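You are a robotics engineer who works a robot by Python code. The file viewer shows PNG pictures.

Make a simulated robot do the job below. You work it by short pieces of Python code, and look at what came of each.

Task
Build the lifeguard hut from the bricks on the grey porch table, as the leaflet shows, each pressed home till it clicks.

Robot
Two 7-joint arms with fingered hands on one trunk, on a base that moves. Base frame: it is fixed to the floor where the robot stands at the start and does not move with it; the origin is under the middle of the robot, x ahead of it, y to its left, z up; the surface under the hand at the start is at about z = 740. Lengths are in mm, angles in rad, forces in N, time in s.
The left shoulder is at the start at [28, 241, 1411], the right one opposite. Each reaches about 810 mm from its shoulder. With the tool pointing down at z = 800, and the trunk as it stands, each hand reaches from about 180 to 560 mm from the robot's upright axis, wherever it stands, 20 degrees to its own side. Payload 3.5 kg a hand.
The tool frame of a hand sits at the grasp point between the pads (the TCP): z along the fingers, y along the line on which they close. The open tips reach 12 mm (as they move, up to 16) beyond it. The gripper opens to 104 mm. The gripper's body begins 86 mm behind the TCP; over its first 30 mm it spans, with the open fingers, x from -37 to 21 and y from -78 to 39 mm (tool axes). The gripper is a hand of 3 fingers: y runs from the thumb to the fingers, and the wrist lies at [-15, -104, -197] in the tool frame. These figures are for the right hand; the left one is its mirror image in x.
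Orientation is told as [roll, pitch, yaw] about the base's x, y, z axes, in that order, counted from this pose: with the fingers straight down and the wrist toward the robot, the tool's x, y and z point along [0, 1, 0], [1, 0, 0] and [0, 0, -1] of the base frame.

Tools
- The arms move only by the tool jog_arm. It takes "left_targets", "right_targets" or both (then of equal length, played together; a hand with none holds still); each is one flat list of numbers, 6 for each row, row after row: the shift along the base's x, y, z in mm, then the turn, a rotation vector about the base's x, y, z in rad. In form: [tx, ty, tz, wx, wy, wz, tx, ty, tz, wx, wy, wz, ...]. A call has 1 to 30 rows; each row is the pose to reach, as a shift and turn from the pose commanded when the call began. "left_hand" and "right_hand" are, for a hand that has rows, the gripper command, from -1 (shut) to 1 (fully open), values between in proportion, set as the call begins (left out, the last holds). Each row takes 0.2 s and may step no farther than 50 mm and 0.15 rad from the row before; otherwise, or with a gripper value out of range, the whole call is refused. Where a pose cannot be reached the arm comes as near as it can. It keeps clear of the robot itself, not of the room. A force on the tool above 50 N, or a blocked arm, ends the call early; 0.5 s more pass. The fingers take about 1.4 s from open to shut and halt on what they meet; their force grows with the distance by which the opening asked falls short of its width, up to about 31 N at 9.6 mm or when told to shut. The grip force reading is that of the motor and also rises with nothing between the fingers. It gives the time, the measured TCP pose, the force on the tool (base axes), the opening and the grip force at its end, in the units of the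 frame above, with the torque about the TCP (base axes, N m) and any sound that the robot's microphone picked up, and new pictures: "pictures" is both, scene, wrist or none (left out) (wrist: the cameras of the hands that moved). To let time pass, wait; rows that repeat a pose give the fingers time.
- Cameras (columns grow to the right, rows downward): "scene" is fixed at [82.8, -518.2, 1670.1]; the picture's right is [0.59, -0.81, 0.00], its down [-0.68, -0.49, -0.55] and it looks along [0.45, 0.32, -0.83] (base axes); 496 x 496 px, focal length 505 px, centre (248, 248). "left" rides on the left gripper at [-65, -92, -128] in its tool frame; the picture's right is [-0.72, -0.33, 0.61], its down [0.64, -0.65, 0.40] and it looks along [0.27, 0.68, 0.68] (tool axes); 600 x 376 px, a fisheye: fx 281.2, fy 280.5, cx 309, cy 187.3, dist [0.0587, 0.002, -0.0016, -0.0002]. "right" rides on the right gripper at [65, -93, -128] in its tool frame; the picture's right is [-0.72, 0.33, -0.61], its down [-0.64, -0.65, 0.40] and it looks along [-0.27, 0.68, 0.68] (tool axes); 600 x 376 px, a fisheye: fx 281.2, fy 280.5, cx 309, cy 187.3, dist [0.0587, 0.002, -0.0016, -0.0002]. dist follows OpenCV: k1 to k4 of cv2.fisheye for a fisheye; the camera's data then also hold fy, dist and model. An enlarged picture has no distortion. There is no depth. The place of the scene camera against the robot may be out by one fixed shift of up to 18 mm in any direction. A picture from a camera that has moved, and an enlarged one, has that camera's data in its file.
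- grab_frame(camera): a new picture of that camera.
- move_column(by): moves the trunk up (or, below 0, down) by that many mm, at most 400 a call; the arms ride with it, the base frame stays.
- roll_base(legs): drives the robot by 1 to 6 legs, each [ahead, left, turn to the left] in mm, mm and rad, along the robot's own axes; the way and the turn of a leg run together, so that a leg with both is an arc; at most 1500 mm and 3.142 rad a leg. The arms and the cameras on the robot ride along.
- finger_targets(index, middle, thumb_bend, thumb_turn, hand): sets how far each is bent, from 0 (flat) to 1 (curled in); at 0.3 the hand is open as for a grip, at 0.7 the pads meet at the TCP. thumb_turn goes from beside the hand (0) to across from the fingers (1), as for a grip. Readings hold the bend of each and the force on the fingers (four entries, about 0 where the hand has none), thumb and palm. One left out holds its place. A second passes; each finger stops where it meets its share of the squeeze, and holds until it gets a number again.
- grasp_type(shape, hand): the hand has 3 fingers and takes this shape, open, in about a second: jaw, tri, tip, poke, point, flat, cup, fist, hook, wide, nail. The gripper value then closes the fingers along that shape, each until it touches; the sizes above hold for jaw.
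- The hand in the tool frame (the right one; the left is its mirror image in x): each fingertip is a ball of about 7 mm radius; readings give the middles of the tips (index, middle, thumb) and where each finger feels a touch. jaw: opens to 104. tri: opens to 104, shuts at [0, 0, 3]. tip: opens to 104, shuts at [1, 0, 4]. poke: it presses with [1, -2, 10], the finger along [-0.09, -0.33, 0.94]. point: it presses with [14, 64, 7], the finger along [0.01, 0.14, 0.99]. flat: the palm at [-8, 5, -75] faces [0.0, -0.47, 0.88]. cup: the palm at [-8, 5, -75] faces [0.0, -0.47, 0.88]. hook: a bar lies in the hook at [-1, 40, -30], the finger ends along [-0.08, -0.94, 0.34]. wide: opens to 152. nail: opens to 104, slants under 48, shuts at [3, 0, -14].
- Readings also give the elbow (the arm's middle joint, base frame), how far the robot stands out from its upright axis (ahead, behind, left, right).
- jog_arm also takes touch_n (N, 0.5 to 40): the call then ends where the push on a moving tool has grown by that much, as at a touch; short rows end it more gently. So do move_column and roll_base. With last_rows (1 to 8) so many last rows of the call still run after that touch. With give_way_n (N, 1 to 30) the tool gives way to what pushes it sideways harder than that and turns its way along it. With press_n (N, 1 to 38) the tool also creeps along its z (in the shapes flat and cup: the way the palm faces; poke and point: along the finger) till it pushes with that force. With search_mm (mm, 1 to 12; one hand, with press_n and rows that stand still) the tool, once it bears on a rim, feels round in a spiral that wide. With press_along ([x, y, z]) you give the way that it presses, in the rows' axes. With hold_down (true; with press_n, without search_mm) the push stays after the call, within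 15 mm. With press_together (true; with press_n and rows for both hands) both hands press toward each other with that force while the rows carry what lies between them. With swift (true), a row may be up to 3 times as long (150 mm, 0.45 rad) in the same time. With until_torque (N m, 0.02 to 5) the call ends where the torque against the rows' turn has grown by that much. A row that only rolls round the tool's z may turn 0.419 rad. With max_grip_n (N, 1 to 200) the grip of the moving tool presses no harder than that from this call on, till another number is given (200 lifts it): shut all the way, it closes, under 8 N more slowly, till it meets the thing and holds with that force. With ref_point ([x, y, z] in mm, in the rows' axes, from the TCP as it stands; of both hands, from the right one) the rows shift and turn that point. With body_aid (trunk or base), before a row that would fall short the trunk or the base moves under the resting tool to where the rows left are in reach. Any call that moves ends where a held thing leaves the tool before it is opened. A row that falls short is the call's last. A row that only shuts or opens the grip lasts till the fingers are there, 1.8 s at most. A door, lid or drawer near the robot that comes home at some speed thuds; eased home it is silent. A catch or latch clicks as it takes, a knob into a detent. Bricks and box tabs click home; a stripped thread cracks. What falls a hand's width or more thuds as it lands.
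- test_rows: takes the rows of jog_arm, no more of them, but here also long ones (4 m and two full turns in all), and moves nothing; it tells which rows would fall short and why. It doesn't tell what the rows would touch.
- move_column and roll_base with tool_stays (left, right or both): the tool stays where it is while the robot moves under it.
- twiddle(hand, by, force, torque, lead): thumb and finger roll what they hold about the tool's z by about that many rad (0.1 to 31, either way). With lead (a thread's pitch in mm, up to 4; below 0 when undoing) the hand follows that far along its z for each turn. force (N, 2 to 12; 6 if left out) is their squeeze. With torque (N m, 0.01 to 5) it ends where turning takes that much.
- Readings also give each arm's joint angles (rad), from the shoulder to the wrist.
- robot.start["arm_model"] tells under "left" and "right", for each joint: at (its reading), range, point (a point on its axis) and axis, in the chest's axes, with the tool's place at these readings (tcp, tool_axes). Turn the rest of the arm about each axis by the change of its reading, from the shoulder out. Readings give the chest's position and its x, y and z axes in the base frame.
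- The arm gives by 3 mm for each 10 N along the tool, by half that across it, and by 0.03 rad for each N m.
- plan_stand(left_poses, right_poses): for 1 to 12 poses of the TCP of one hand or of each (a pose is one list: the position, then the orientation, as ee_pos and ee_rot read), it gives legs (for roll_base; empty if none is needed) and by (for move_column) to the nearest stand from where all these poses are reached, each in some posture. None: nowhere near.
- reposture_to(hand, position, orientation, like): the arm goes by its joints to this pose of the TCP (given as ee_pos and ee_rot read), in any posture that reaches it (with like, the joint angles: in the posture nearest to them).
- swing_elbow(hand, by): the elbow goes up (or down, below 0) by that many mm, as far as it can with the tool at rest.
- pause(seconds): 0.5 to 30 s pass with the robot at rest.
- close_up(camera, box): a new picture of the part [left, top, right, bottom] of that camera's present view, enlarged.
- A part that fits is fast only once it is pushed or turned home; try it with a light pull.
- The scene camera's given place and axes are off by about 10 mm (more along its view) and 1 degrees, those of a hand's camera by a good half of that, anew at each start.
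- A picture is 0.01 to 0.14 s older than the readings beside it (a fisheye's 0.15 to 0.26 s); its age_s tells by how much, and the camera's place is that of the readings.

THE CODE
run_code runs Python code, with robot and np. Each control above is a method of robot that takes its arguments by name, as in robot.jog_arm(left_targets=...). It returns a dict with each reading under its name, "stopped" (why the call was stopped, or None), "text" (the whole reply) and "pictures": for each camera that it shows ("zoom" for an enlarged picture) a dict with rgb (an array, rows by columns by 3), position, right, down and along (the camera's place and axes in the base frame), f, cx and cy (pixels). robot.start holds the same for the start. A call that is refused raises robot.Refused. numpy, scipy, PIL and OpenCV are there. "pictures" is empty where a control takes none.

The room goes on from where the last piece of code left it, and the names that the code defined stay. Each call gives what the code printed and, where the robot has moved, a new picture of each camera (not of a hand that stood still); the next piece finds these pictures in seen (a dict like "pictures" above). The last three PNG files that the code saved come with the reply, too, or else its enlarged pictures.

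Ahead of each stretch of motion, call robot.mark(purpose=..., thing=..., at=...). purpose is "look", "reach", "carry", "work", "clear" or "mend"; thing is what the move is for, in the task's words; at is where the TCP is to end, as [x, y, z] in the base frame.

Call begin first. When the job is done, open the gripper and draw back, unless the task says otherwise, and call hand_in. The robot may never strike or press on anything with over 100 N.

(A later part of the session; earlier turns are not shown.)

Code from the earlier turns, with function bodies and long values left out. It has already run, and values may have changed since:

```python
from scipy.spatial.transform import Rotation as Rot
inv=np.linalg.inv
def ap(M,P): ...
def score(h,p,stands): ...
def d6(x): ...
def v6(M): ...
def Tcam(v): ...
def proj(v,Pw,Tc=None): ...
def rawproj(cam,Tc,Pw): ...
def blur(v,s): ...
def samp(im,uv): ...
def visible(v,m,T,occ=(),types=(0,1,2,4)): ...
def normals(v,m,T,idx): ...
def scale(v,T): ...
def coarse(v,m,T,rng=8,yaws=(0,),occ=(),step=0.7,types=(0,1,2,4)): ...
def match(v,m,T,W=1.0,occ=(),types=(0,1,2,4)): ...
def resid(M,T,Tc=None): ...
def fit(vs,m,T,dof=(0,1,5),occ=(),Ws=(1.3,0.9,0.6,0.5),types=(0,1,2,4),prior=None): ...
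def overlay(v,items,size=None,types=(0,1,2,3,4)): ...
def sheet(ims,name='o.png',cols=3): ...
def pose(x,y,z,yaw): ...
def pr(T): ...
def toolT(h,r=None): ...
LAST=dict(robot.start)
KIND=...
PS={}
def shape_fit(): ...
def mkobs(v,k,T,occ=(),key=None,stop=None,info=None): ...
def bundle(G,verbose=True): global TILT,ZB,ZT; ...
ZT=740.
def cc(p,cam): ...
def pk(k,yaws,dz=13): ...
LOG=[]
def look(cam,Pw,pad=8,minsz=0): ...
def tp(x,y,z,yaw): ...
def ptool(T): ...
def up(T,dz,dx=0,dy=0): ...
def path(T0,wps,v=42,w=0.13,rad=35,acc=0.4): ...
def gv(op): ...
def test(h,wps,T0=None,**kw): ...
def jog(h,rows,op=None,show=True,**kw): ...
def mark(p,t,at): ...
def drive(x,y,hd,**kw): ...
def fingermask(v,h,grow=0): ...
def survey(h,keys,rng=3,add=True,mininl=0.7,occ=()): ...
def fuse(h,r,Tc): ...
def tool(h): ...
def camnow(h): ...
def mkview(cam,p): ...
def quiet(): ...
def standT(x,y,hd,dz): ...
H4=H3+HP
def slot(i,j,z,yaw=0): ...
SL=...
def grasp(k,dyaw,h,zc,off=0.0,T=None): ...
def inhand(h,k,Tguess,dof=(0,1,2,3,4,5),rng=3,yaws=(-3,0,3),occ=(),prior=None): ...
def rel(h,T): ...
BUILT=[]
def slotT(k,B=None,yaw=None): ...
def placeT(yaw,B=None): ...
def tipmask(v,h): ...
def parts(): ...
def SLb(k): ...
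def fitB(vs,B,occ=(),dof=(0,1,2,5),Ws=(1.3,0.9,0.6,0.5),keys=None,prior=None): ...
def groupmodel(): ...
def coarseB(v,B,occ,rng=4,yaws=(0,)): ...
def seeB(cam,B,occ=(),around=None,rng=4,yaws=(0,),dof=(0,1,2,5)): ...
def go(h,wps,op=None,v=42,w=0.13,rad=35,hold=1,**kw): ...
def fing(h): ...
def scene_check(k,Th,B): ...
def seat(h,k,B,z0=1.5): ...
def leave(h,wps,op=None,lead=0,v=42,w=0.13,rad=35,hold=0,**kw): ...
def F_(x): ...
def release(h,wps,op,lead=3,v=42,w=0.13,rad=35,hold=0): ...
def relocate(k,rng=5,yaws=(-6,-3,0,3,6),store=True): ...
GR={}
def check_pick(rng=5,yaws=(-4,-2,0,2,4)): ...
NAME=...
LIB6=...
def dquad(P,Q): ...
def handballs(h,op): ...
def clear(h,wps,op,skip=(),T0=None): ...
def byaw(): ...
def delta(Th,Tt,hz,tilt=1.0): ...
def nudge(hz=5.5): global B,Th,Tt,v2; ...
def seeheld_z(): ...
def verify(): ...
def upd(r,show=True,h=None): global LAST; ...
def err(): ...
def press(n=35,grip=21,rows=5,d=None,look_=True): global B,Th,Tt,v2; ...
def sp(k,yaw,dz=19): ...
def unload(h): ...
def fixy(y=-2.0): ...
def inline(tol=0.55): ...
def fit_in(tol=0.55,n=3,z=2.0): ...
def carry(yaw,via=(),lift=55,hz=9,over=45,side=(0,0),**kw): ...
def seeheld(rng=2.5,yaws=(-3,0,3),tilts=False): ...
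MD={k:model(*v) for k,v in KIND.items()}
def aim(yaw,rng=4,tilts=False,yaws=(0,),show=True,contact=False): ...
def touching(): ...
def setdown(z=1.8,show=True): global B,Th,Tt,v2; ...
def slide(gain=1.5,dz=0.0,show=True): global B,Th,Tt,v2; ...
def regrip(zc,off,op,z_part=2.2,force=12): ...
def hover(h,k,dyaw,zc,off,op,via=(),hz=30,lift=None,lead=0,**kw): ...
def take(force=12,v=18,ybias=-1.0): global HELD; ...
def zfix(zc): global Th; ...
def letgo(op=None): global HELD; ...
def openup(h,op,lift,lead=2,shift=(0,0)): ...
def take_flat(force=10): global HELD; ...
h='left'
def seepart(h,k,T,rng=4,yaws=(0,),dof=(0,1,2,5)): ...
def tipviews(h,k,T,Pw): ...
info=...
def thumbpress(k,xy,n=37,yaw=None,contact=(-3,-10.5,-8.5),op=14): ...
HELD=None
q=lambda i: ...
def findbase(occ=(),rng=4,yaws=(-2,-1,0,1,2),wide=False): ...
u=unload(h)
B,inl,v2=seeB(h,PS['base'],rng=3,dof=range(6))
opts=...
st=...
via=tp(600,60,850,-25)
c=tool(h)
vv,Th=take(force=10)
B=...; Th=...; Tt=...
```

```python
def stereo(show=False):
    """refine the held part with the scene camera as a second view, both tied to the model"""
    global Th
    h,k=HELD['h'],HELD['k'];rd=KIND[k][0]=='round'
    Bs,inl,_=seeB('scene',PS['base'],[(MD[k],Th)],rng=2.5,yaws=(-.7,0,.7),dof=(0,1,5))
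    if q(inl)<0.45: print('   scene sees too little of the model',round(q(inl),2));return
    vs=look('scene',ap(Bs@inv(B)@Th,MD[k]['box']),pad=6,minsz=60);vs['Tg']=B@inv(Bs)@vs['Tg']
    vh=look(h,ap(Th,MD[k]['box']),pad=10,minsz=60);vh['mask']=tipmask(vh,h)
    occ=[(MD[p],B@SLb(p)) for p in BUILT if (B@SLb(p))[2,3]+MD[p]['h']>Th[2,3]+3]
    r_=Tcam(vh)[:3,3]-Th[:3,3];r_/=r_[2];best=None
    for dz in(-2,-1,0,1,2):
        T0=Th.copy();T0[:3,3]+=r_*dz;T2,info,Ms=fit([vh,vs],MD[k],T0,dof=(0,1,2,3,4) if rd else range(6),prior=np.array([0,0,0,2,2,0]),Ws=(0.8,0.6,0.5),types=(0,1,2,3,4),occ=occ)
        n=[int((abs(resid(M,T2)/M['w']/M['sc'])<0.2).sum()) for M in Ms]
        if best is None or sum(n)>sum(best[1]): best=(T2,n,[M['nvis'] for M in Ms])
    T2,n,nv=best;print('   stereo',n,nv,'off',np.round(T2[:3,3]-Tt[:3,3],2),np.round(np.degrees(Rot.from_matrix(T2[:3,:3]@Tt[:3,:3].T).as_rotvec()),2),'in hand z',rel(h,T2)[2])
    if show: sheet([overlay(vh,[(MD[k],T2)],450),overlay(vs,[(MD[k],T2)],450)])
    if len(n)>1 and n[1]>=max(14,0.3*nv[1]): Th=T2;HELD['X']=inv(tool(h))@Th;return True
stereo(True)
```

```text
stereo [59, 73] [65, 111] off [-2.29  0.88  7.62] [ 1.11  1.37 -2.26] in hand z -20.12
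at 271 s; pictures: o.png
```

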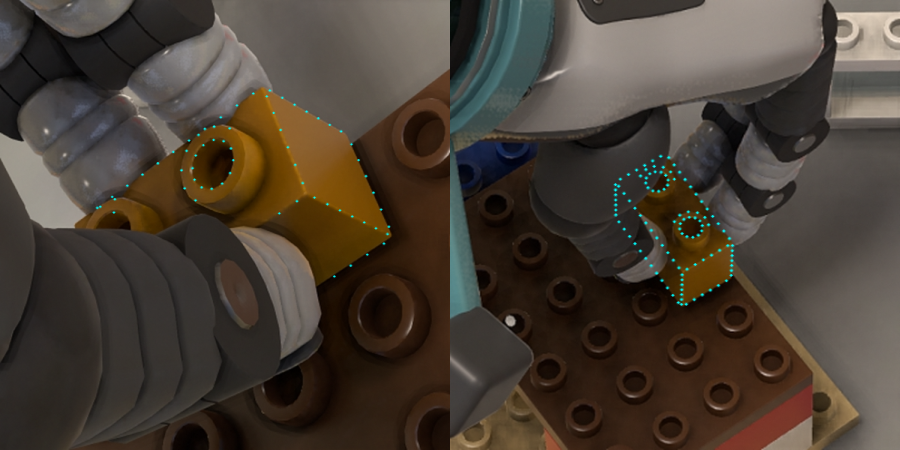

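```python
def fit_in(tol=0.55,n=3,z=1.8,st=True):
    setdown(z=z,show=False)
    for i in range(n+1):
        if st and stereo(): print('   ->',np.round(err(),2))
        if inline(tol): return True
        if err()[0]>3.5 or i==n: return False
        slide(1.5,show=False)
ok=fit_in() and press(18,14)
print(ok)
if ok: quiet()
else: stereo(True)
```

```text
t272.5 | l [434.1, -224.4, 814.1] [-0.2, -1.2, -14.7] F[-0.4, 0.0, 2.3] o8.3 g10.6 
held 0.97 [ -2.27   1.98 -19.66   1.84  -1.25  87.16] base 0.91 [ 419.64 -185.13  740.86   72.01] 
  off [0.06 0.06 3.09] raw [0.38 0.19 2.63] deg [1.09 0.28 0.44]
  worst stud, lowest, highest [0.12 2.96 3.22]
   stereo [61, 75] [66, 111] off [0.3  0.21 2.79] [1.26 0.18 0.77] in hand z -19.97
   -> [0.45 2.63 2.95]
t273.8 | l [435.1, -225.6, 809.2] [-0.6, -1.4, -14.6] F[-1.0, 3.6, 17.0] o9.9 g14.0 [('heard', 'click')]
   tips [[-6.2, 8.7, 3.4], [11.2, 10.5, 3.0], [1.6, -14.9, 3.3]] [11.7, 4.8, 0.0, 0.1, 18.6, 0.0] [[-6.1, 4.4, 4.6], [11.7, 4.7, 2.7], [0.0, -10.5, 3.6]]
held 0.96 [ -2.1    2.88 -18.88   1.5   -0.6   86.9 ] base 0.93 [ 419.88 -185.64  740.64   72.06] 
  off [ 0.97  0.3  -1.4 ]  deg [0.01 0.09 0.21]
worst stud, lowest, highest [ 1.04 -1.4  -1.4 ]
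True
at 274 s; pictures: scene, left, o.png
```

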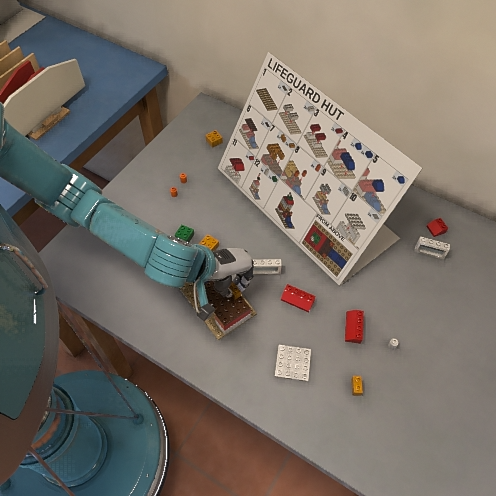

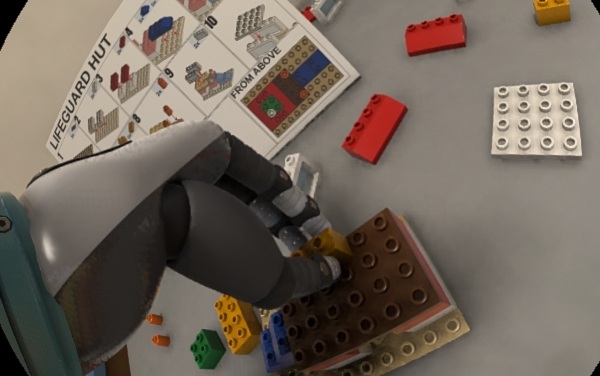

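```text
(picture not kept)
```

```python
letgo();openup(h,30,36)
im=verify()
mark('reach',NAME['yel12b'],grasp('yel12b',-90,h,19,0.5))
drive(32,-85,-54)
if hover(h,'yel12b',-90,19.0,0.5,36): check_pick()
```

```text
t274.5 | l [434.3, -223.5, 810.2] [-0.2, -1.1, -14.7] F[0.0, -0.7, -0.4] o10.0 g12.3 
t276.9 | l [434.7, -224.5, 846.8] [-0.4, -1.1, -14.7] F[-1.2, -0.9, 0.1] o28.2 g0.0 
scene base [ 418.44 -184.66   71.88] 0.7 {'base': 0.74, 'white1': 0.43, 'white2': 0.88, 'red1': 0.54, 'red2': 0.83, 'blue22': 0.71, 'bslope1': 0.53, 'bslope2': 0.45, 'brown': 0.72, 'yel12a': 0.78}
seat yel12a scene [-0.    0.   -0.58  0.67  0.28  0.  ] 0.88
t278.3 | l [435.2, -329.7, 846.3] [-0.3, -1.1, -17.0] F[0.1, -0.2, 0.0] o28.2 g0.0 | r [-87.4, -530.8, 813.2] [0.0, -0.1, -54.0] F[-0.1, -0.1, -0.7] o103.8 g0.0 
[30.3, -79.9, -0.942] [484.0, 240.0, 376.0, 492.0]
[ 426.08 -513.99  759.22    0.05   -0.03  -57.2 ] every row is in reach {'wplate': 52.8, 'rs2': 64.6, 'brown': 66.9, 'wround': 67.3}
t280.5 | l [425.3, -511.3, 790.2] [0.2, 0.1, -57.1] F[0.2, -0.5, -0.4] o33.2 g0.1 
   miss [-0.55  2.22  0.7 ]
hand yel12b [ 2.35  0.97 -0.2   0.5 ] {'n': 95, 'nvis': 95, 'inl': 0.92, 'med': 0.056}
scene yel12b [0.03 0.03 0.25] 0.77
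at 281 s; pictures: scene, right, left, o.png
```

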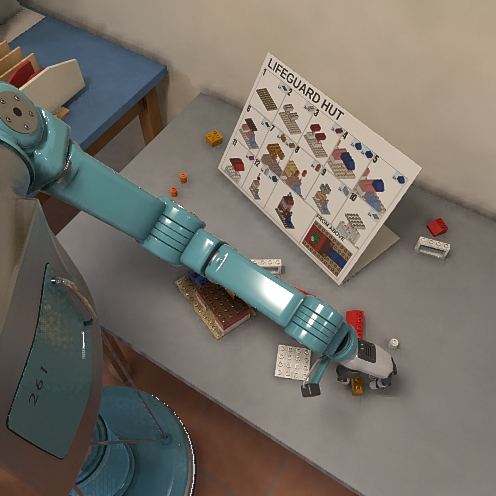

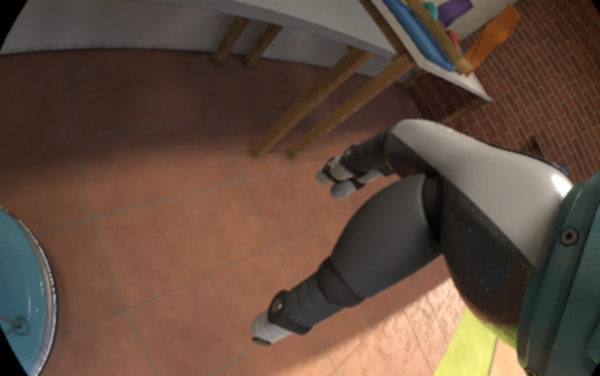

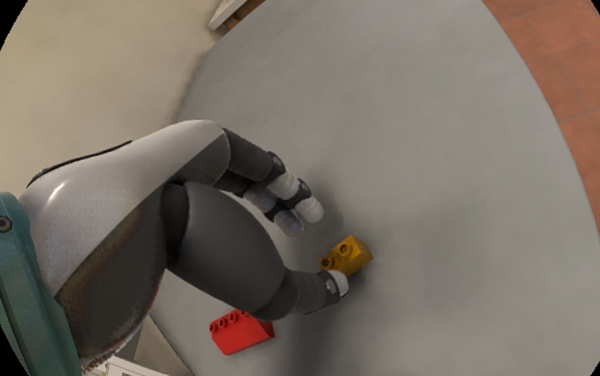

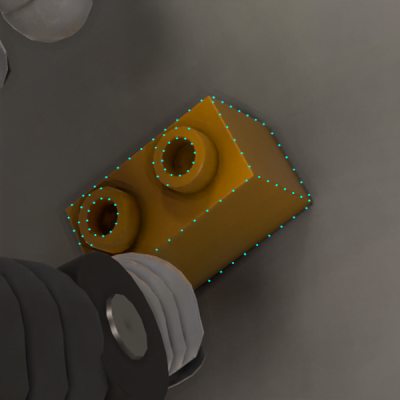

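```python
vv,Th=take(force=10)
if vv is not None and carry(0,lift=75,hz=9,over=40):
    fing(h);B,Th,Tt,v2=aim(HELD['yaw'],rng=5,show=False);stereo(True)
```

```text
t281.8 | l [429.1, -516.8, 759.1] [0.2, -0.4, -56.6] F[0.2, -0.1, -0.2] o33.2 g0.0 
   z by picture 740.14
   last correction [ 0.15  2.52 -0.7 ] 0.92
t283.3 | l [428.8, -513.4, 758.9] [0.2, -0.2, -56.6] F[-0.7, 0.2, 0.2] o10.1 g10.4 
   tips [[-5.7, 10.9, 3.9], [11.2, 12.7, 3.7], [0.8, -14.3, 3.1]] [6.9, 2.4, 0.1, 0.0, 9.3, 0.1] [[-5.5, 5.8, 4.1], [12.1, 7.7, 4.3], [-0.1, -8.2, 2.8]]
in hand [ -1.13   1.57 -19.41  -0.04  -0.2   86.81] {'n': 72, 'nvis': 72, 'inl': 0.89, 'med': 0.064} z over table 18.8
[ 386.39 -209.36  810.8    -0.19    0.05  -14.93] every row is in reach {'brown': 4.8, 'red2': 11.2, 'red1': 11.2, 'yel12a': 16.7}
t286.2 | l [384.9, -210.1, 820.9] [-0.5, 0.1, -15.2] F[-0.9, 0.0, 0.4] o10.1 g10.0 
   at [ 384.24 -209.82  821.14   -0.49    0.13  -15.21] miss [-2.15 -0.46  1.33 -0.27  0.16 -0.28]
   tips [[-4.8, 10.8, 3.8], [10.6, 12.4, 2.6], [0.8, -14.3, 3.1]] [7.5, 2.8, 0.0, 0.0, 10.2, 0.0] [[-4.1, 6.2, 4.9], [11.4, 7.4, 2.9], [0.7, -9.3, 3.0]]
held 0.93 [ -0.32   1.96 -19.24  -0.29  -0.57  84.45] base 0.86 [ 418.95 -184.28  740.44   71.85] 
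  off [-1.81 -0.78 10.25]  deg [-0.01 -0.21 -2.6 ]
   stereo [61, 75] [72, 112] off [-2.37 -0.93 10.89] [ 0.28 -0.18 -2.43] in hand z -18.6
at 286 s; pictures: scene, left, o.png
```

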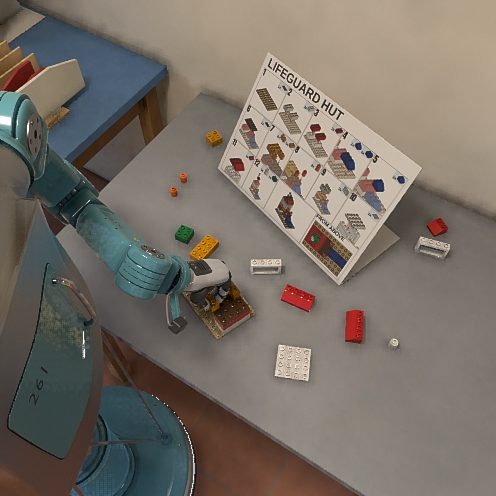

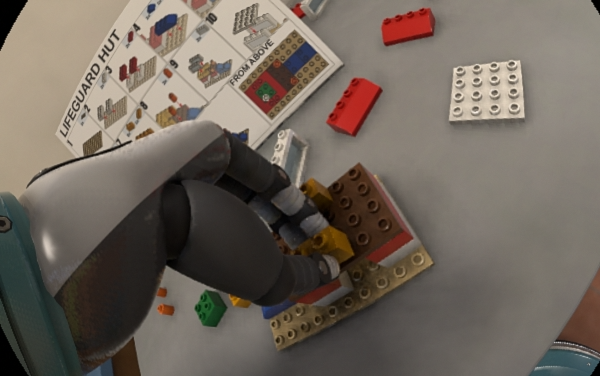

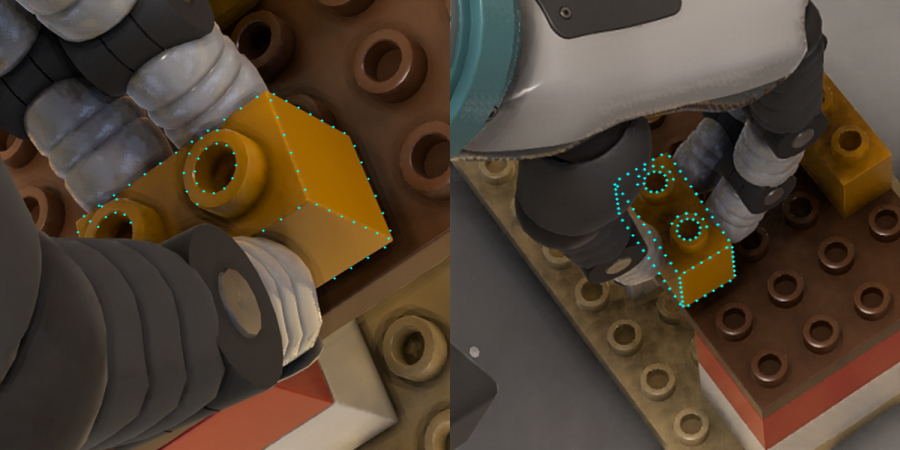

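```python
ok=fit_in() and press(18,14)
print(ok)
if ok: quiet()
else: stereo(True)
```

```text
t287.3 | l [388.7, -209.6, 813.4] [-0.4, 0.0, -12.5] F[-0.7, 0.3, 2.9] o10.2 g9.8 
held 0.93 [ -0.84   1.76 -18.59   0.15  -0.85  85.12] base 0.84 [ 420.03 -184.96  739.79   71.89] 
  off [0.17 0.22 3.19] raw [0.01 0.14 3.43] deg [0.34 0.07 0.66]
  worst stud, lowest, highest [0.32 3.14 3.23]
   stereo [64, 73] [72, 111] off [0.04 0.07 3.25] [0.16 0.18 0.4 ] in hand z -18.53
   -> [0.11 3.24 3.26]
t288.5 | l [388.3, -208.4, 807.9] [-0.7, 0.0, -12.6] F[-1.3, 1.4, 17.0] o11.0 g14.0 [('heard', 'click')]
   tips [[-6.3, 10.4, 4.2], [10.6, 11.9, 3.2], [0.8, -14.3, 3.1]] [10.8, 3.9, 0.1, 0.1, 16.6, 0.0] [[-6.3, 5.9, 4.2], [12.1, 7.0, 2.9], [1.4, -10.4, 3.7]]
held 0.94 [ -1.16   2.42 -17.19  -0.14  -1.02  84.47] base 0.82 [ 419.82 -183.44  740.05   71.88] 
  off [ 0.48  0.17 -0.45]  deg [ 0.13 -0.36 -0.01]
worst stud, lowest, highest [ 0.51 -0.48 -0.42]
True
at 289 s; pictures: scene, left, o.png
```

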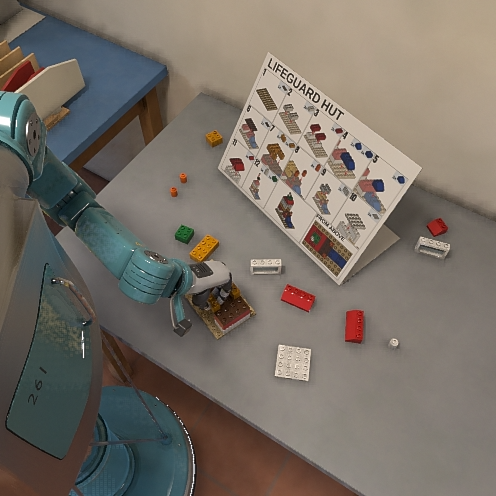

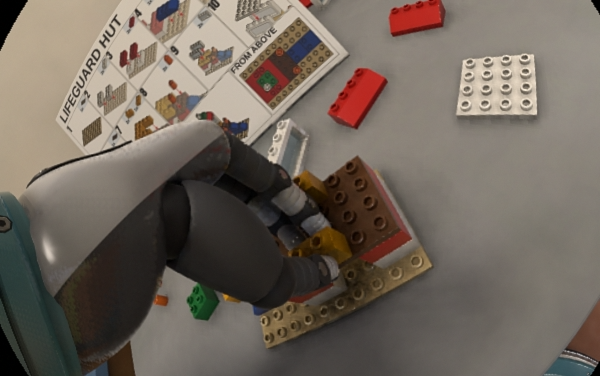

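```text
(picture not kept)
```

```python
src=LIB6[LIB6.index('def clear('):LIB6.index('def byaw')].replace("if k in skip or k=='base' or","if k in skip or").replace("T=PS['base']@SL[k] if k in BUILT else PS[k]","T=PS['base']@SL[k] if k in BUILT else PS[k]");exec(src)
letgo();openup(h,28,34)
im=verify();relocate('yel24',3)
if hover(h,'yel24',90,19.0,0.5,76,lift=8): check_pick()
```

```text
t289.0 | l [388.3, -209.7, 809.1] [-0.5, 0.2, -12.7] F[0.4, -1.1, 0.3] o11.3 g12.0 
t291.5 | l [388.9, -208.4, 842.4] [-0.5, 0.2, -12.7] F[-0.2, 0.3, 0.9] o26.9 g0.1 
scene base [ 419.65 -184.81   72.12] 0.62 {'base': 0.59, 'white1': 0.5, 'white2': 0.84, 'red1': 0.27, 'red2': 0.79, 'blue22': 0.43, 'bslope1': 0.16, 'bslope2': 0.29, 'brown': 0.75, 'yel12a': 0.63, 'yel12b': 0.86}
seat yel12b scene [ 0.    0.    0.28  0.21 -0.8  -0.  ] 0.95
scene yel24 [-0.02  0.02  0.03] 0.77
[496.53 -96.97 759.28  -0.    -0.06  -0.14] every row is in reach {'bslope1': 3.6, 'base': 7.3, 'yel12a': 19.6, 'yel12b': 25.7}
t293.2 | l [497.0, -97.0, 790.7] [-0.1, 0.1, -0.2] F[0.3, 0.3, 0.3] o77.7 g0.1 
   miss [-0.13 -0.28  0.8 ]
hand yel24 [ 1.    0.94 -1.53  0.02] {'n': 258, 'nvis': 262, 'inl': 0.95, 'med': 0.046}
scene yel24 [ 0.02  0.03 -0.04] 0.85
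at 293 s; pictures: scene, left, o.png
```

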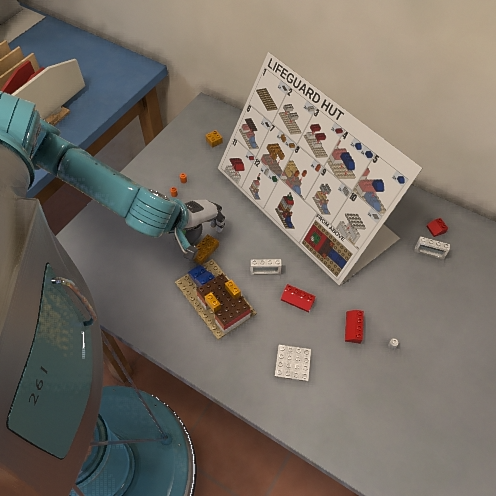

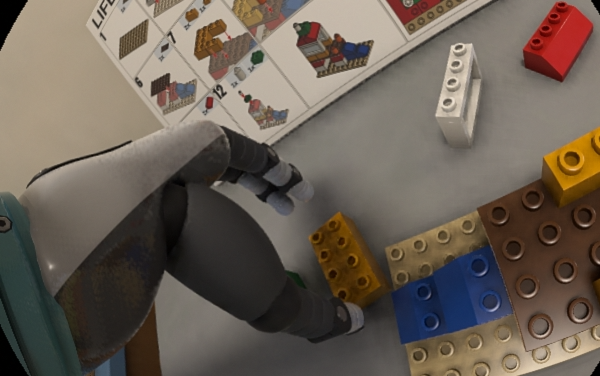

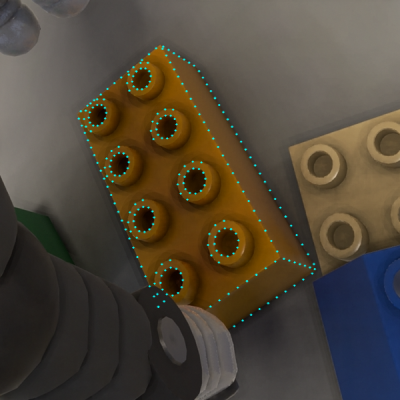

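```python
GR['off']=0.0
vv,Th=take(force=12)
if vv is not None and carry(0,lift=105,hz=9,over=50,side=(-4,0)):
    fing(h);B,Th,Tt,v2=aim(HELD['yaw'],rng=5);stereo()
```

```text
t294.5 | l [497.0, -97.7, 761.4] [-0.1, 0.1, -0.2] F[-0.3, 0.6, 0.5] o77.7 g0.1 
   z by picture 740.71
   last correction [ 1.13  0.91 -1.88] 0.96
t296.0 | l [499.4, -95.5, 758.1] [-0.1, 0.1, -0.2] F[-0.3, 0.1, 0.8] o58.1 g12.1 
   tips [[-6.5, 34.7, 3.8], [10.7, 36.3, 3.6], [-0.2, -39.1, 3.2]] [6.6, 3.2, 0.1, 0.1, 9.7, 0.1] [[-5.7, 31.0, 4.0], [10.7, 30.6, 4.2], [-0.3, -34.0, 3.3]]
in hand [ -0.98  -0.27 -18.24   0.11   0.49 -89.55] {'n': 236, 'nvis': 237, 'inl': 0.97, 'med': 0.043} z over table 18.1
[ 401.1  -245.63  809.63   -0.49    0.11  -18.33] every row is in reach {'base': 4.0, 'yel12a': 4.5, 'yel12b': 4.5, 'brown': 4.8}
t298.5 | l [399.4, -250.8, 818.8] [-0.4, 0.1, -18.2] F[0.0, 0.5, -0.3] o57.3 g11.6 
   at [ 398.2  -250.89  818.65   -0.34    0.14  -18.18] miss [-1.67 -1.45  0.02  0.15 -0.02  0.15]
   tips [[-5.6, 34.4, 3.6], [10.3, 35.1, 4.4], [1.0, -39.4, 2.7]] [7.4, 4.1, 0.0, 0.1, 11.5, 0.0] [[-6.4, 30.4, 3.9], [11.4, 29.8, 3.4], [1.2, -33.8, 2.8]]
held 0.96 [ -1.15   0.15 -18.67   0.44   0.62 -90.3 ] base 0.83 [ 420.36 -184.08  740.38   72.19] 
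  off [-3.7  -5.47  8.4 ]  deg [ 0.17 -0.37 -0.67]
   scene sees too little of the model 0.43
at 299 s; pictures: scene, left, o.png
```

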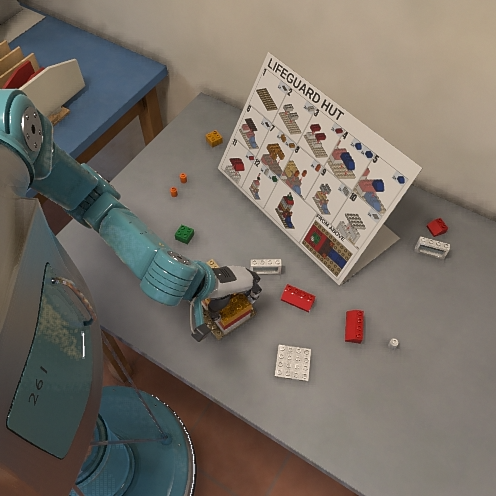

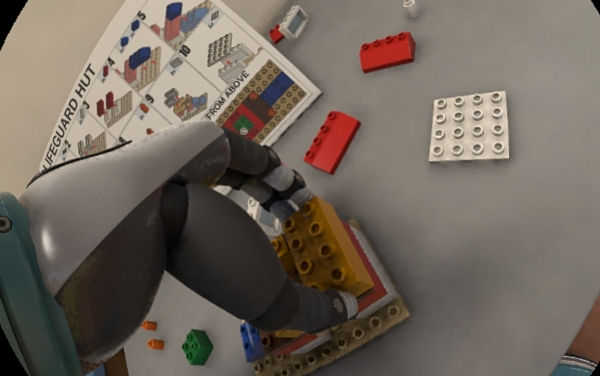

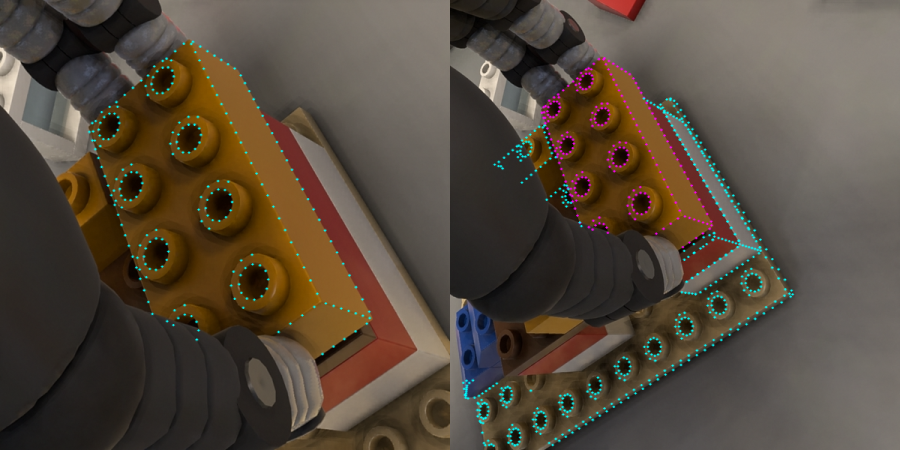

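```python
Bi=PS['base'][:3,0];Bj=PS['base'][:3,1]
ok=fit_in(st=False) and press(35,22,d=np.r_[Bi*2.0,Bj*np.radians(0.8)],rows=6)
print(ok)
if ok: quiet()
else: _=aim(HELD['yaw'],rng=3)
```

```text
t299.6 | l [405.8, -244.5, 813.5] [-0.7, 0.4, -17.7] F[-0.1, 0.2, 1.9] o57.7 g12.2 
held 0.97 [ -1.21   0.07 -18.58   0.38   0.77 -90.23] base 0.87 [ 421.11 -183.27  739.77   72.19] 
  off [ 2.   -0.2   4.25] raw [ 2.   -0.2   4.25] deg [-0.01  0.03 -0.07]
  worst stud, lowest, highest [2.03 4.23 4.26]
t300.5 | l [402.1, -244.5, 814.1] [-0.7, 0.5, -17.8] F[0.0, 0.8, 0.0] o57.1 g12.1 
held 0.97 [ -1.29   0.32 -18.53   0.41   1.   -90.57] base 0.85 [ 419.54 -182.41  740.67   71.66] 
  off [0.18 0.02 3.41]  deg [ 0.25 -0.04  0.01]
  worst stud, lowest, highest [0.19 3.36 3.47]
t302.1 | l [402.7, -244.5, 805.1] [-2.2, -0.2, -17.5] F[-1.4, 3.1, 30.1] o55.6 g22.1 [('heard', 'click')]
   tips [[-6.1, 32.8, 3.4], [11.3, 32.8, 2.6], [1.0, -39.4, 2.7]] [13.9, 8.1, 0.0, 0.0, 24.8, 0.1] [[-5.6, 29.5, 2.2], [11.7, 29.2, 2.7], [0.1, -34.8, 3.2]]
held 0.97 [ -2.39   1.24 -14.57  -0.03   2.69 -90.58] base 0.84 [ 419.5  -183.51  740.15   71.89] 
  off [ 0.31  0.1  -0.46]  deg [ 0.27 -0.34  0.03]
worst stud, lowest, highest [ 0.34 -0.61 -0.31]
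True
at 302 s; pictures: scene, left, o.png
```

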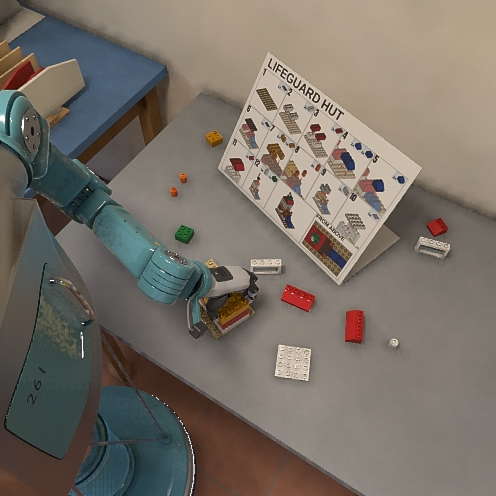

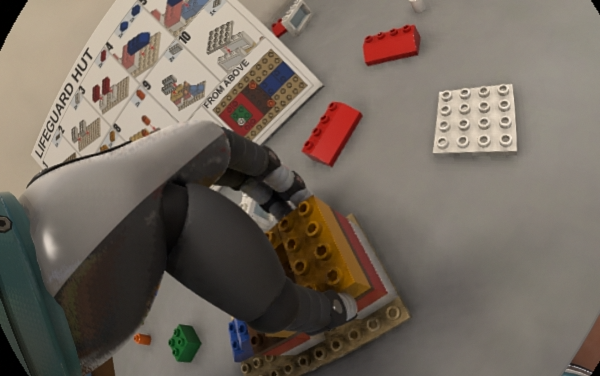

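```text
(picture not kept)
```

```python
u=unload(h);u[2]+=1.0;jog(h,[u],max_grip_n=14)
Bn=pose(398,-208,ZT,80);c=tool(h);t=Bn@inv(PS['base'])@c;mark('mend','lifeguard hut',t)
rows=path(c,[t],v=7,w=0.03);jog(h,np.r_[rows,rows[-1:]])
PS['base']=Bn;HELD['yaw']+=8;seeheld_z();B,Th,Tt,v2=aim(HELD['yaw'],rng=6,yaws=(-3,-2,-1,0,1,2))
```

```text
t302.8 | l [402.5, -241.8, 806.9] [-1.5, 0.2, -17.5] F[-0.6, 0.4, 0.7] o55.8 g15.3 
t304.5 | l [390.8, -269.3, 806.8] [-1.4, -0.1, -9.3] F[0.5, 1.5, 2.8] o56.0 g13.8 
held 0.98 [ -1.83   0.57 -15.5    0.11   1.96 -90.38] base 0.85 [ 398.77 -205.92  740.66   80.35] 
  off [ 0.24  0.13 -0.64]  deg [ 0.42 -0.33 -0.  ]
at 305 s; pictures: scene, left, o.png
```

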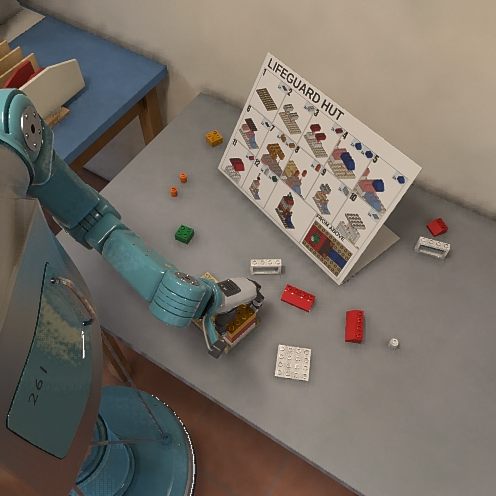

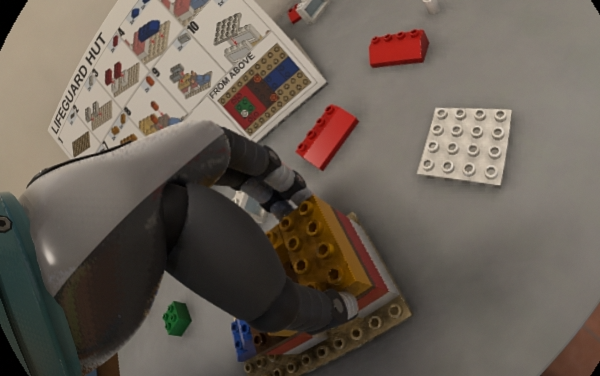

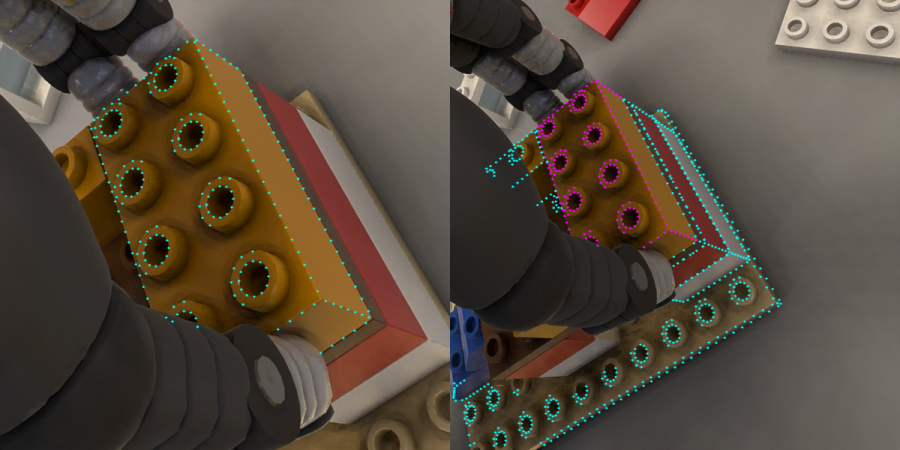

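```python
mark('clear',NAME['yel24'],up(tool(h),40));BUILT.append('yel24');HELD=None
c=tool(h);jog(h,[[0,-0.5,1,0,0,0]]*2+[[0,-0.5,z,0,0,0] for z in(10,26,42)],op=76)
PS['base']=pose(398.3,-207,ZT,80.3)
via=tp(520,-20,850,-45);mark('reach',NAME['or2'],up(PS['or2'],19))
go(h,[up(tool(h),10),via],hold=0,rad=10,op=90)
upd(robot.grasp_type(shape='tip',hand='left'),h='left')
im=verify()
for k in('or1','or2'): relocate(k,3);PS[k]=pose(PS[k][0,3],PS[k][1,3],PS[k][2,3],0)
if hover(h,'or2',-55,18.5,0.0,34): check_pick();fing(h)
```

```text
t306.0 | l [389.3, -268.8, 847.4] [-1.4, 0.1, -9.3] F[-0.1, 0.0, 0.2] o76.7 g0.1 
t307.3 | l [440.8, -171.4, 854.0] [-0.8, 0.1, -23.9] F[0.2, 0.1, -0.3] o90.1 g0.0 
   at [ 440.69 -171.08  853.55   -0.86    0.15  -23.86] miss [ -79.31 -151.08    3.55   -0.63    0.62   21.14]
t308.2 | l [440.9, -171.5, 853.9] [-0.6, 0.2, -23.7] F[0.8, -0.8, -0.1] o97.3 g0.0 
scene base [ 395.57 -206.51   80.35] 0.85 {'base': 0.89, 'white1': 1.0, 'white2': 0.9, 'red1': 0.88, 'red2': 0.86, 'blue22': 0.87, 'bslope1': 0.63, 'bslope2': 0.78, 'brown': 0.89, 'yel12a': 0.81, 'yel12b': 0.86, 'yel24': 0.81}
seat yel24 scene [ 0.    0.   -0.23  0.04 -0.44 -0.  ] 0.98
scene or1 [ 0.01 -0.04  0.  ] 1.0
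scene or2 [-0.02 -0.04  0.  ] 0.97
[580.13  61.59 758.86   0.     0.   -55.  ] left hand would fall short: row 1, 2 (row 1: joint 4 at its end (1 is at the shoulder); short by 9.0 mm and 0.017 rad; another posture of the arm reaches the last pose; with body_aid the robot looks for a place from which the rows are in reach) {'or1': 13.8, 'bslope2': 53.7, 'brown': 56.8, 'green': 57.0}
at 312 s; pictures: scene, left, 931_zoom.png, 932_zoom.png, 933_zoom.png
```

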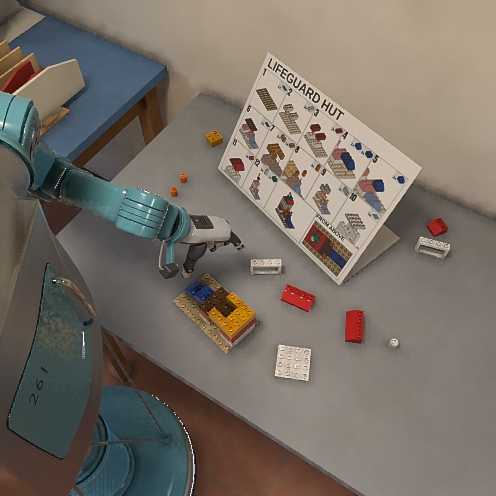

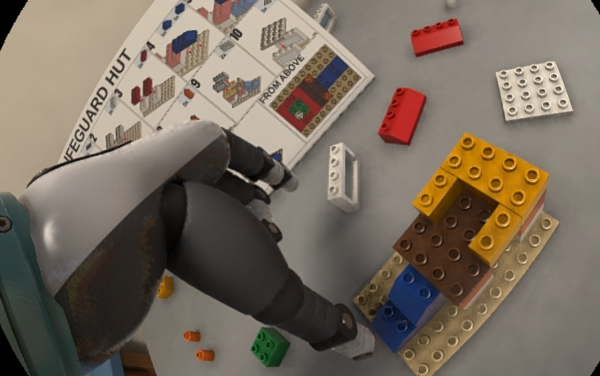

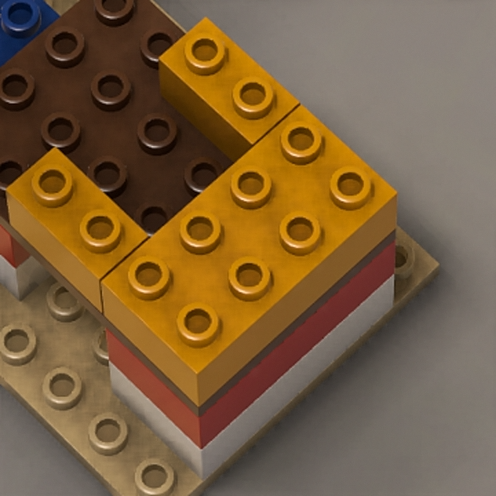

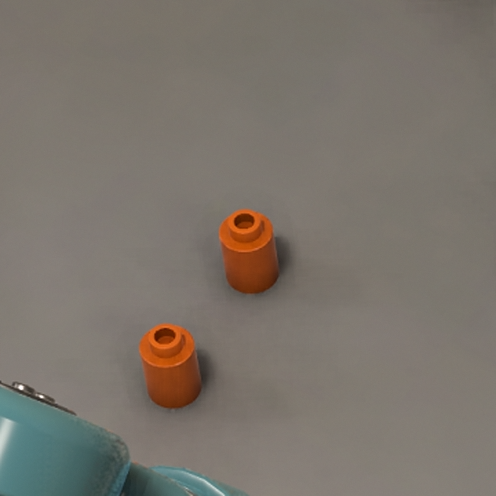

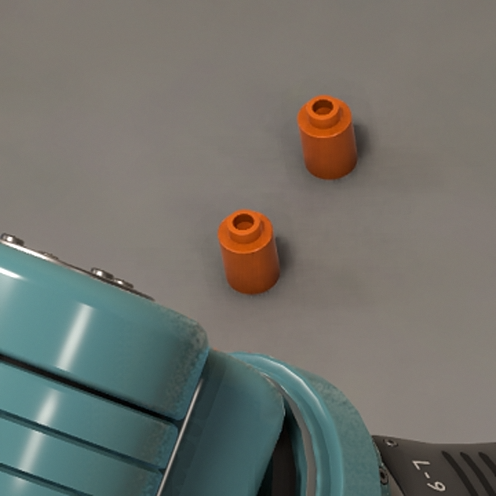

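```python
print([l for l in LOG[-2]['text'].split('\n') if not l.startswith(('right_','left_f','left_e','left_w','chest'))])
print(robot.test_rows(left_targets=[0,0,0,0,0,0])['text'],ap(tool(h),LAST['left_fingertips']))
quiet()
```

```text
['clock: 307.3', 'left_opening: 90.1', 'left_shape: jaw', 'left_bend: [0.35, 0.36, 0.35, 0.98]', 'left_joint angles: [-0.257, 0.567, -0.269, 2.513, -0.154, -1.632, 1.054]', 'left hand out of reach, approached as far as the arm can: row 4 (row 4: joint 4 at its end (1 is at the shoulder); short by 8.0 mm and 0.017 rad)', "left joints allow a turn about the tool's z of: [0.0, -0.873]", 'trunk travel left (down, up): [-324.0, 430.0]', 'robot x, y, heading: [30.4, -80.3, -0.942]', 'stands out: [376.0, 240.0, 465.0, 492.0]']
every row is in reach
left fingertips at the last pose, as now bent (base frame): [[497.0, -192.0, 852.0], [444.0, -158.0, 901.0], [388.0, -144.0, 852.0]] [[ 494.37 -194.99  851.86]
 [ 442.16 -161.14  897.44]
 [ 384.83 -147.73  851.5 ]]
at 314 s; pictures: scene, o.png
```

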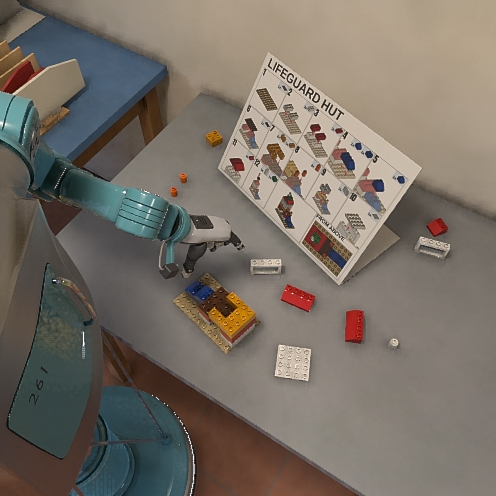

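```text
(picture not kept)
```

```python
upd(robot.move_column(by=80,tool_stays='left'),h='left')
def cmd_off(h):
    """commanded minus measured place of the hand (to about 1 mm)"""
    import re
    tx=robot.test_rows(**{h+'_targets':[0]*6})['text'];P=np.array(eval(re.search(r'\(base frame\): (\[\[.*\]\])',tx).group(1)))
    return (P-ap(tool(h),LAST[h+'_fingertips'])).mean(0)
print(cmd_off(h))
if hover(h,'or2',-55,18.5,0.0,34): check_pick();fing(h)
```

```text
t318.1 | l [441.5, -172.4, 853.9] [-0.6, 0.2, -23.7] F[-0.4, -0.9, 0.6] o98.1 g0.1 
[1.58 0.81 0.13]
[580.13  61.59 758.86   0.     0.   -55.  ] every row is in reach {'or1': 13.8, 'bslope2': 53.2, 'brown': 56.3, 'green': 56.8}
t320.9 | l [579.6, 62.1, 790.4] [-0.1, 0.0, -54.9] F[0.4, 0.7, 0.5] o32.8 g0.1 
   miss [-0.81 -0.15  0.97]
hand or2 [-1.28  1.79 -0.55  0.  ] {'n': 52, 'nvis': 52, 'inl': 0.98, 'med': 0.071}
scene or2 [0.   0.09 0.  ] 0.95
   tips [[0.4, 23.3, 4.4], [9.4, -3.1, -47.0], [0.2, -25.0, 2.5]] [0.0, 0.1, 0.0, 0.0, 0.1, 0.0] None
at 321 s; pictures: scene, right, left, o.png
```

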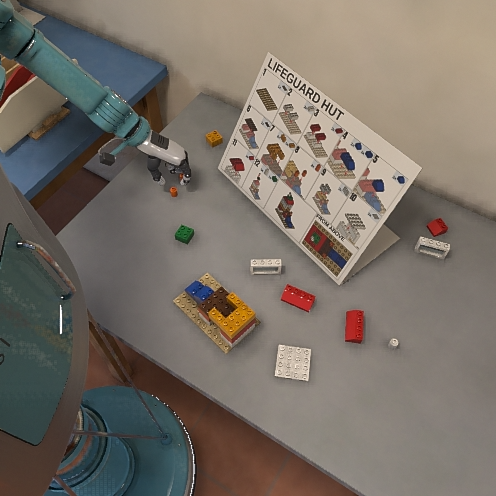

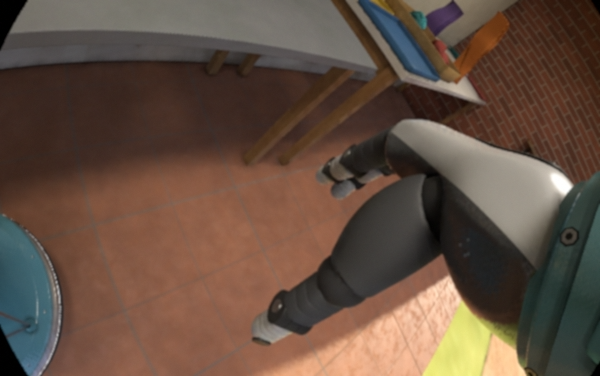

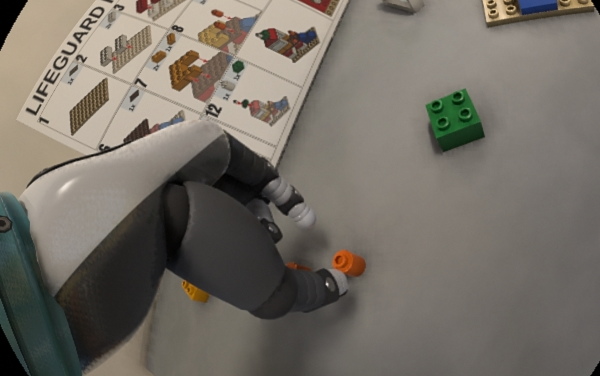

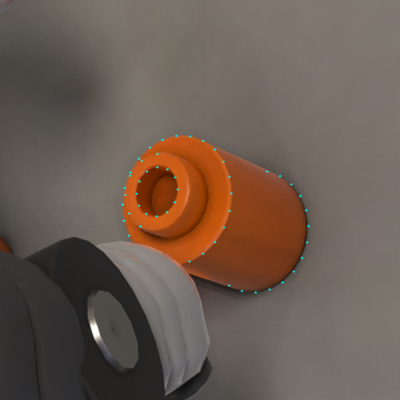

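```python
SL['or1'],SL['or2']=slot(5,4,H4),slot(5,1,H4)
GR['zc']=18.0;GR['off']=0.3
vv,Th=take(force=7)
if vv is not None:
    sheet([overlay(vv,[(MD['or2'],Th)],400)],'p.png')
    if info and carry(-45,lift=70,hz=9,over=42):
        fing(h);B,Th,Tt,v2=aim(HELD['yaw'],rng=5,show=False,tilts=True);stereo(True)
```

```text
t322.1 | l [582.6, 61.9, 758.6] [0.0, -0.1, -54.8] F[0.3, -0.2, -0.1] o32.8 g0.2 
   z by picture 739.24
   last correction [-2.05  0.58 -0.76] 0.98
t323.6 | l [580.4, 63.9, 758.1] [0.0, 0.0, -54.8] F[0.2, -0.3, 0.0] o14.1 g6.9 
   tips [[-1.3, 14.2, 3.6], [8.9, -3.5, -48.5], [-0.4, -13.0, 3.0]] [3.7, 0.0, 0.0, 0.1, 3.8, 0.0] [[0.5, 9.1, 4.0], None, [-0.1, -7.6, 3.5]]
in hand [  1.32  -0.69 -18.78   0.4   -0.23  54.81] {'n': 38, 'nvis': 38, 'inl': 0.95, 'med': 0.061} z over table 18.3
[ 420.45 -201.03  810.16   -0.42   -0.19  -54.65] every row is in reach {'yel12a': 2.4, 'brown': 4.8, 'red1': 11.2, 'bslope2': 11.4}
t326.9 | l [418.4, -202.1, 820.0] [-0.3, -0.6, -55.2] F[-0.3, 0.6, 0.1] o12.1 g7.4 
   at [ 417.69 -202.1   819.6    -0.36   -0.5   -55.15] miss [-2.76 -1.07  0.43 -0.22 -0.23 -0.5 ]
   tips [[0.7, 14.4, 3.6], [9.6, -1.8, -58.4], [0.6, -11.9, 2.8]] [5.3, 0.0, 0.0, 0.1, 5.4, 0.1] [[0.8, 8.7, 4.0], None, [0.0, -7.1, 2.9]]
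held 0.92 [  0.87  -0.13 -18.42   1.65  -0.33  54.87] base 0.93 [ 395.06 -205.99  740.78   80.31] 
  off [-1.99 -0.94  9.2 ]  deg [ 1.04 -0.32 -0.49]
   stereo [29, 43] [36, 56] off [-2.09 -1.17  9.1 ] [ 0.64 -0.05 -0.49] in hand z -18.53
at 327 s; pictures: scene, left, p.png, o.png
```

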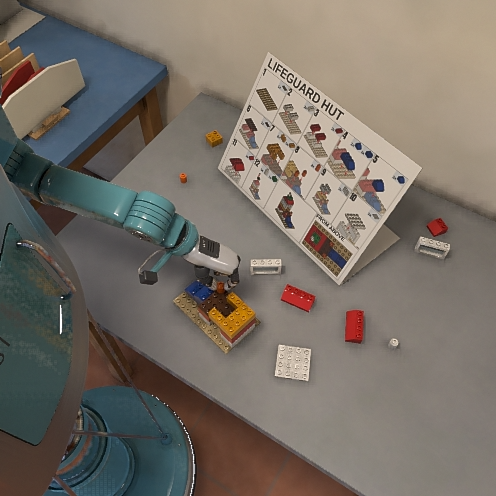

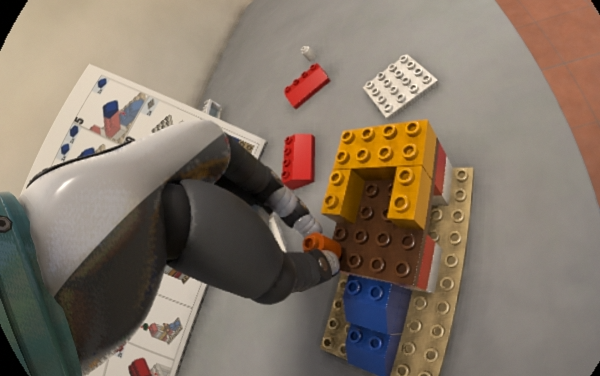

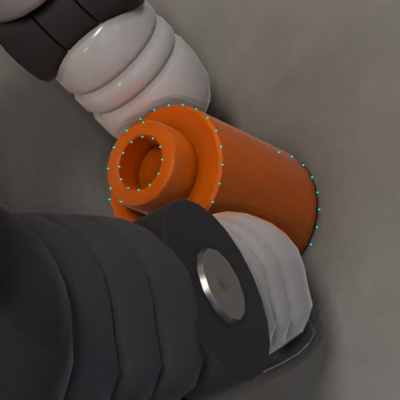

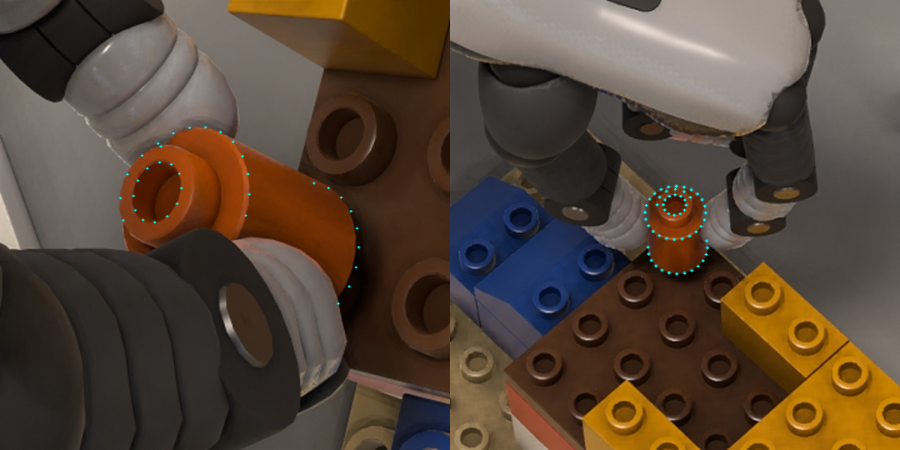

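```python
ok=fit_in(tol=0.6,z=2.2) and press(12,10)
print(ok)
if ok: quiet()
else: stereo(True)
```

```text
t328.0 | l [423.3, -200.1, 813.7] [-0.6, -0.9, -55.1] F[-0.1, 0.2, 2.8] o12.1 g6.7 
held 0.92 [  0.92  -0.88 -18.24   0.26   2.51  54.93] base 0.92 [ 395.74 -206.05  740.53   80.34] 
  off [1.57 0.26 3.83] raw [1.83 0.16 3.48] deg [-0.86  2.56 -0.51]
  worst stud, lowest, highest [1.59 3.83 3.83]
   stereo [32, 36] [36, 56] off [1.6  0.32 3.67] [-0.68  2.93 -0.52] in hand z -18.4
   -> [1.63 3.67 3.67]
t328.7 | l [420.5, -200.5, 812.5] [-0.6, -0.9, -55.1] F[0.8, -0.9, 1.1] o12.0 g7.3 
held 0.91 [  1.46   0.11 -18.49   1.19  -1.    54.85] base 0.93 [ 395.18 -206.05  740.27   80.3 ] 
  off [ 0.56 -0.13  2.97]  deg [ 0.1  -0.98 -0.44]
  worst stud, lowest, highest [0.57 2.97 2.97]
   stereo [30, 46] [35, 56] off [0.27 0.18 3.13] [ 0.77 -0.73 -0.43] in hand z -18.32
   -> [0.32 3.13 3.13]
t329.9 | l [421.6, -201.2, 808.4] [-0.7, -1.1, -55.1] F[-0.9, 2.5, 12.0] o13.4 g10.3 [('heard', 'click')]
   tips [[-1.1, 12.8, 3.4], [9.6, -1.8, -58.4], [0.6, -11.9, 2.8]] [9.6, 0.0, 0.0, 0.0, 12.4, 0.0] [[-0.5, 9.1, 3.1], None, [0.4, -6.7, 3.3]]
held 0.86 [  0.72   0.15 -16.82   2.26  -0.39  54.87] base 0.92 [ 396.12 -205.92  740.88   80.34] 
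  off [ 0.21  0.3  -0.14]  deg [ 0.92 -0.45 -0.41]
worst stud, lowest, highest [ 0.36 -0.14 -0.14]
True
at 330 s; pictures: scene, left, o.png
```

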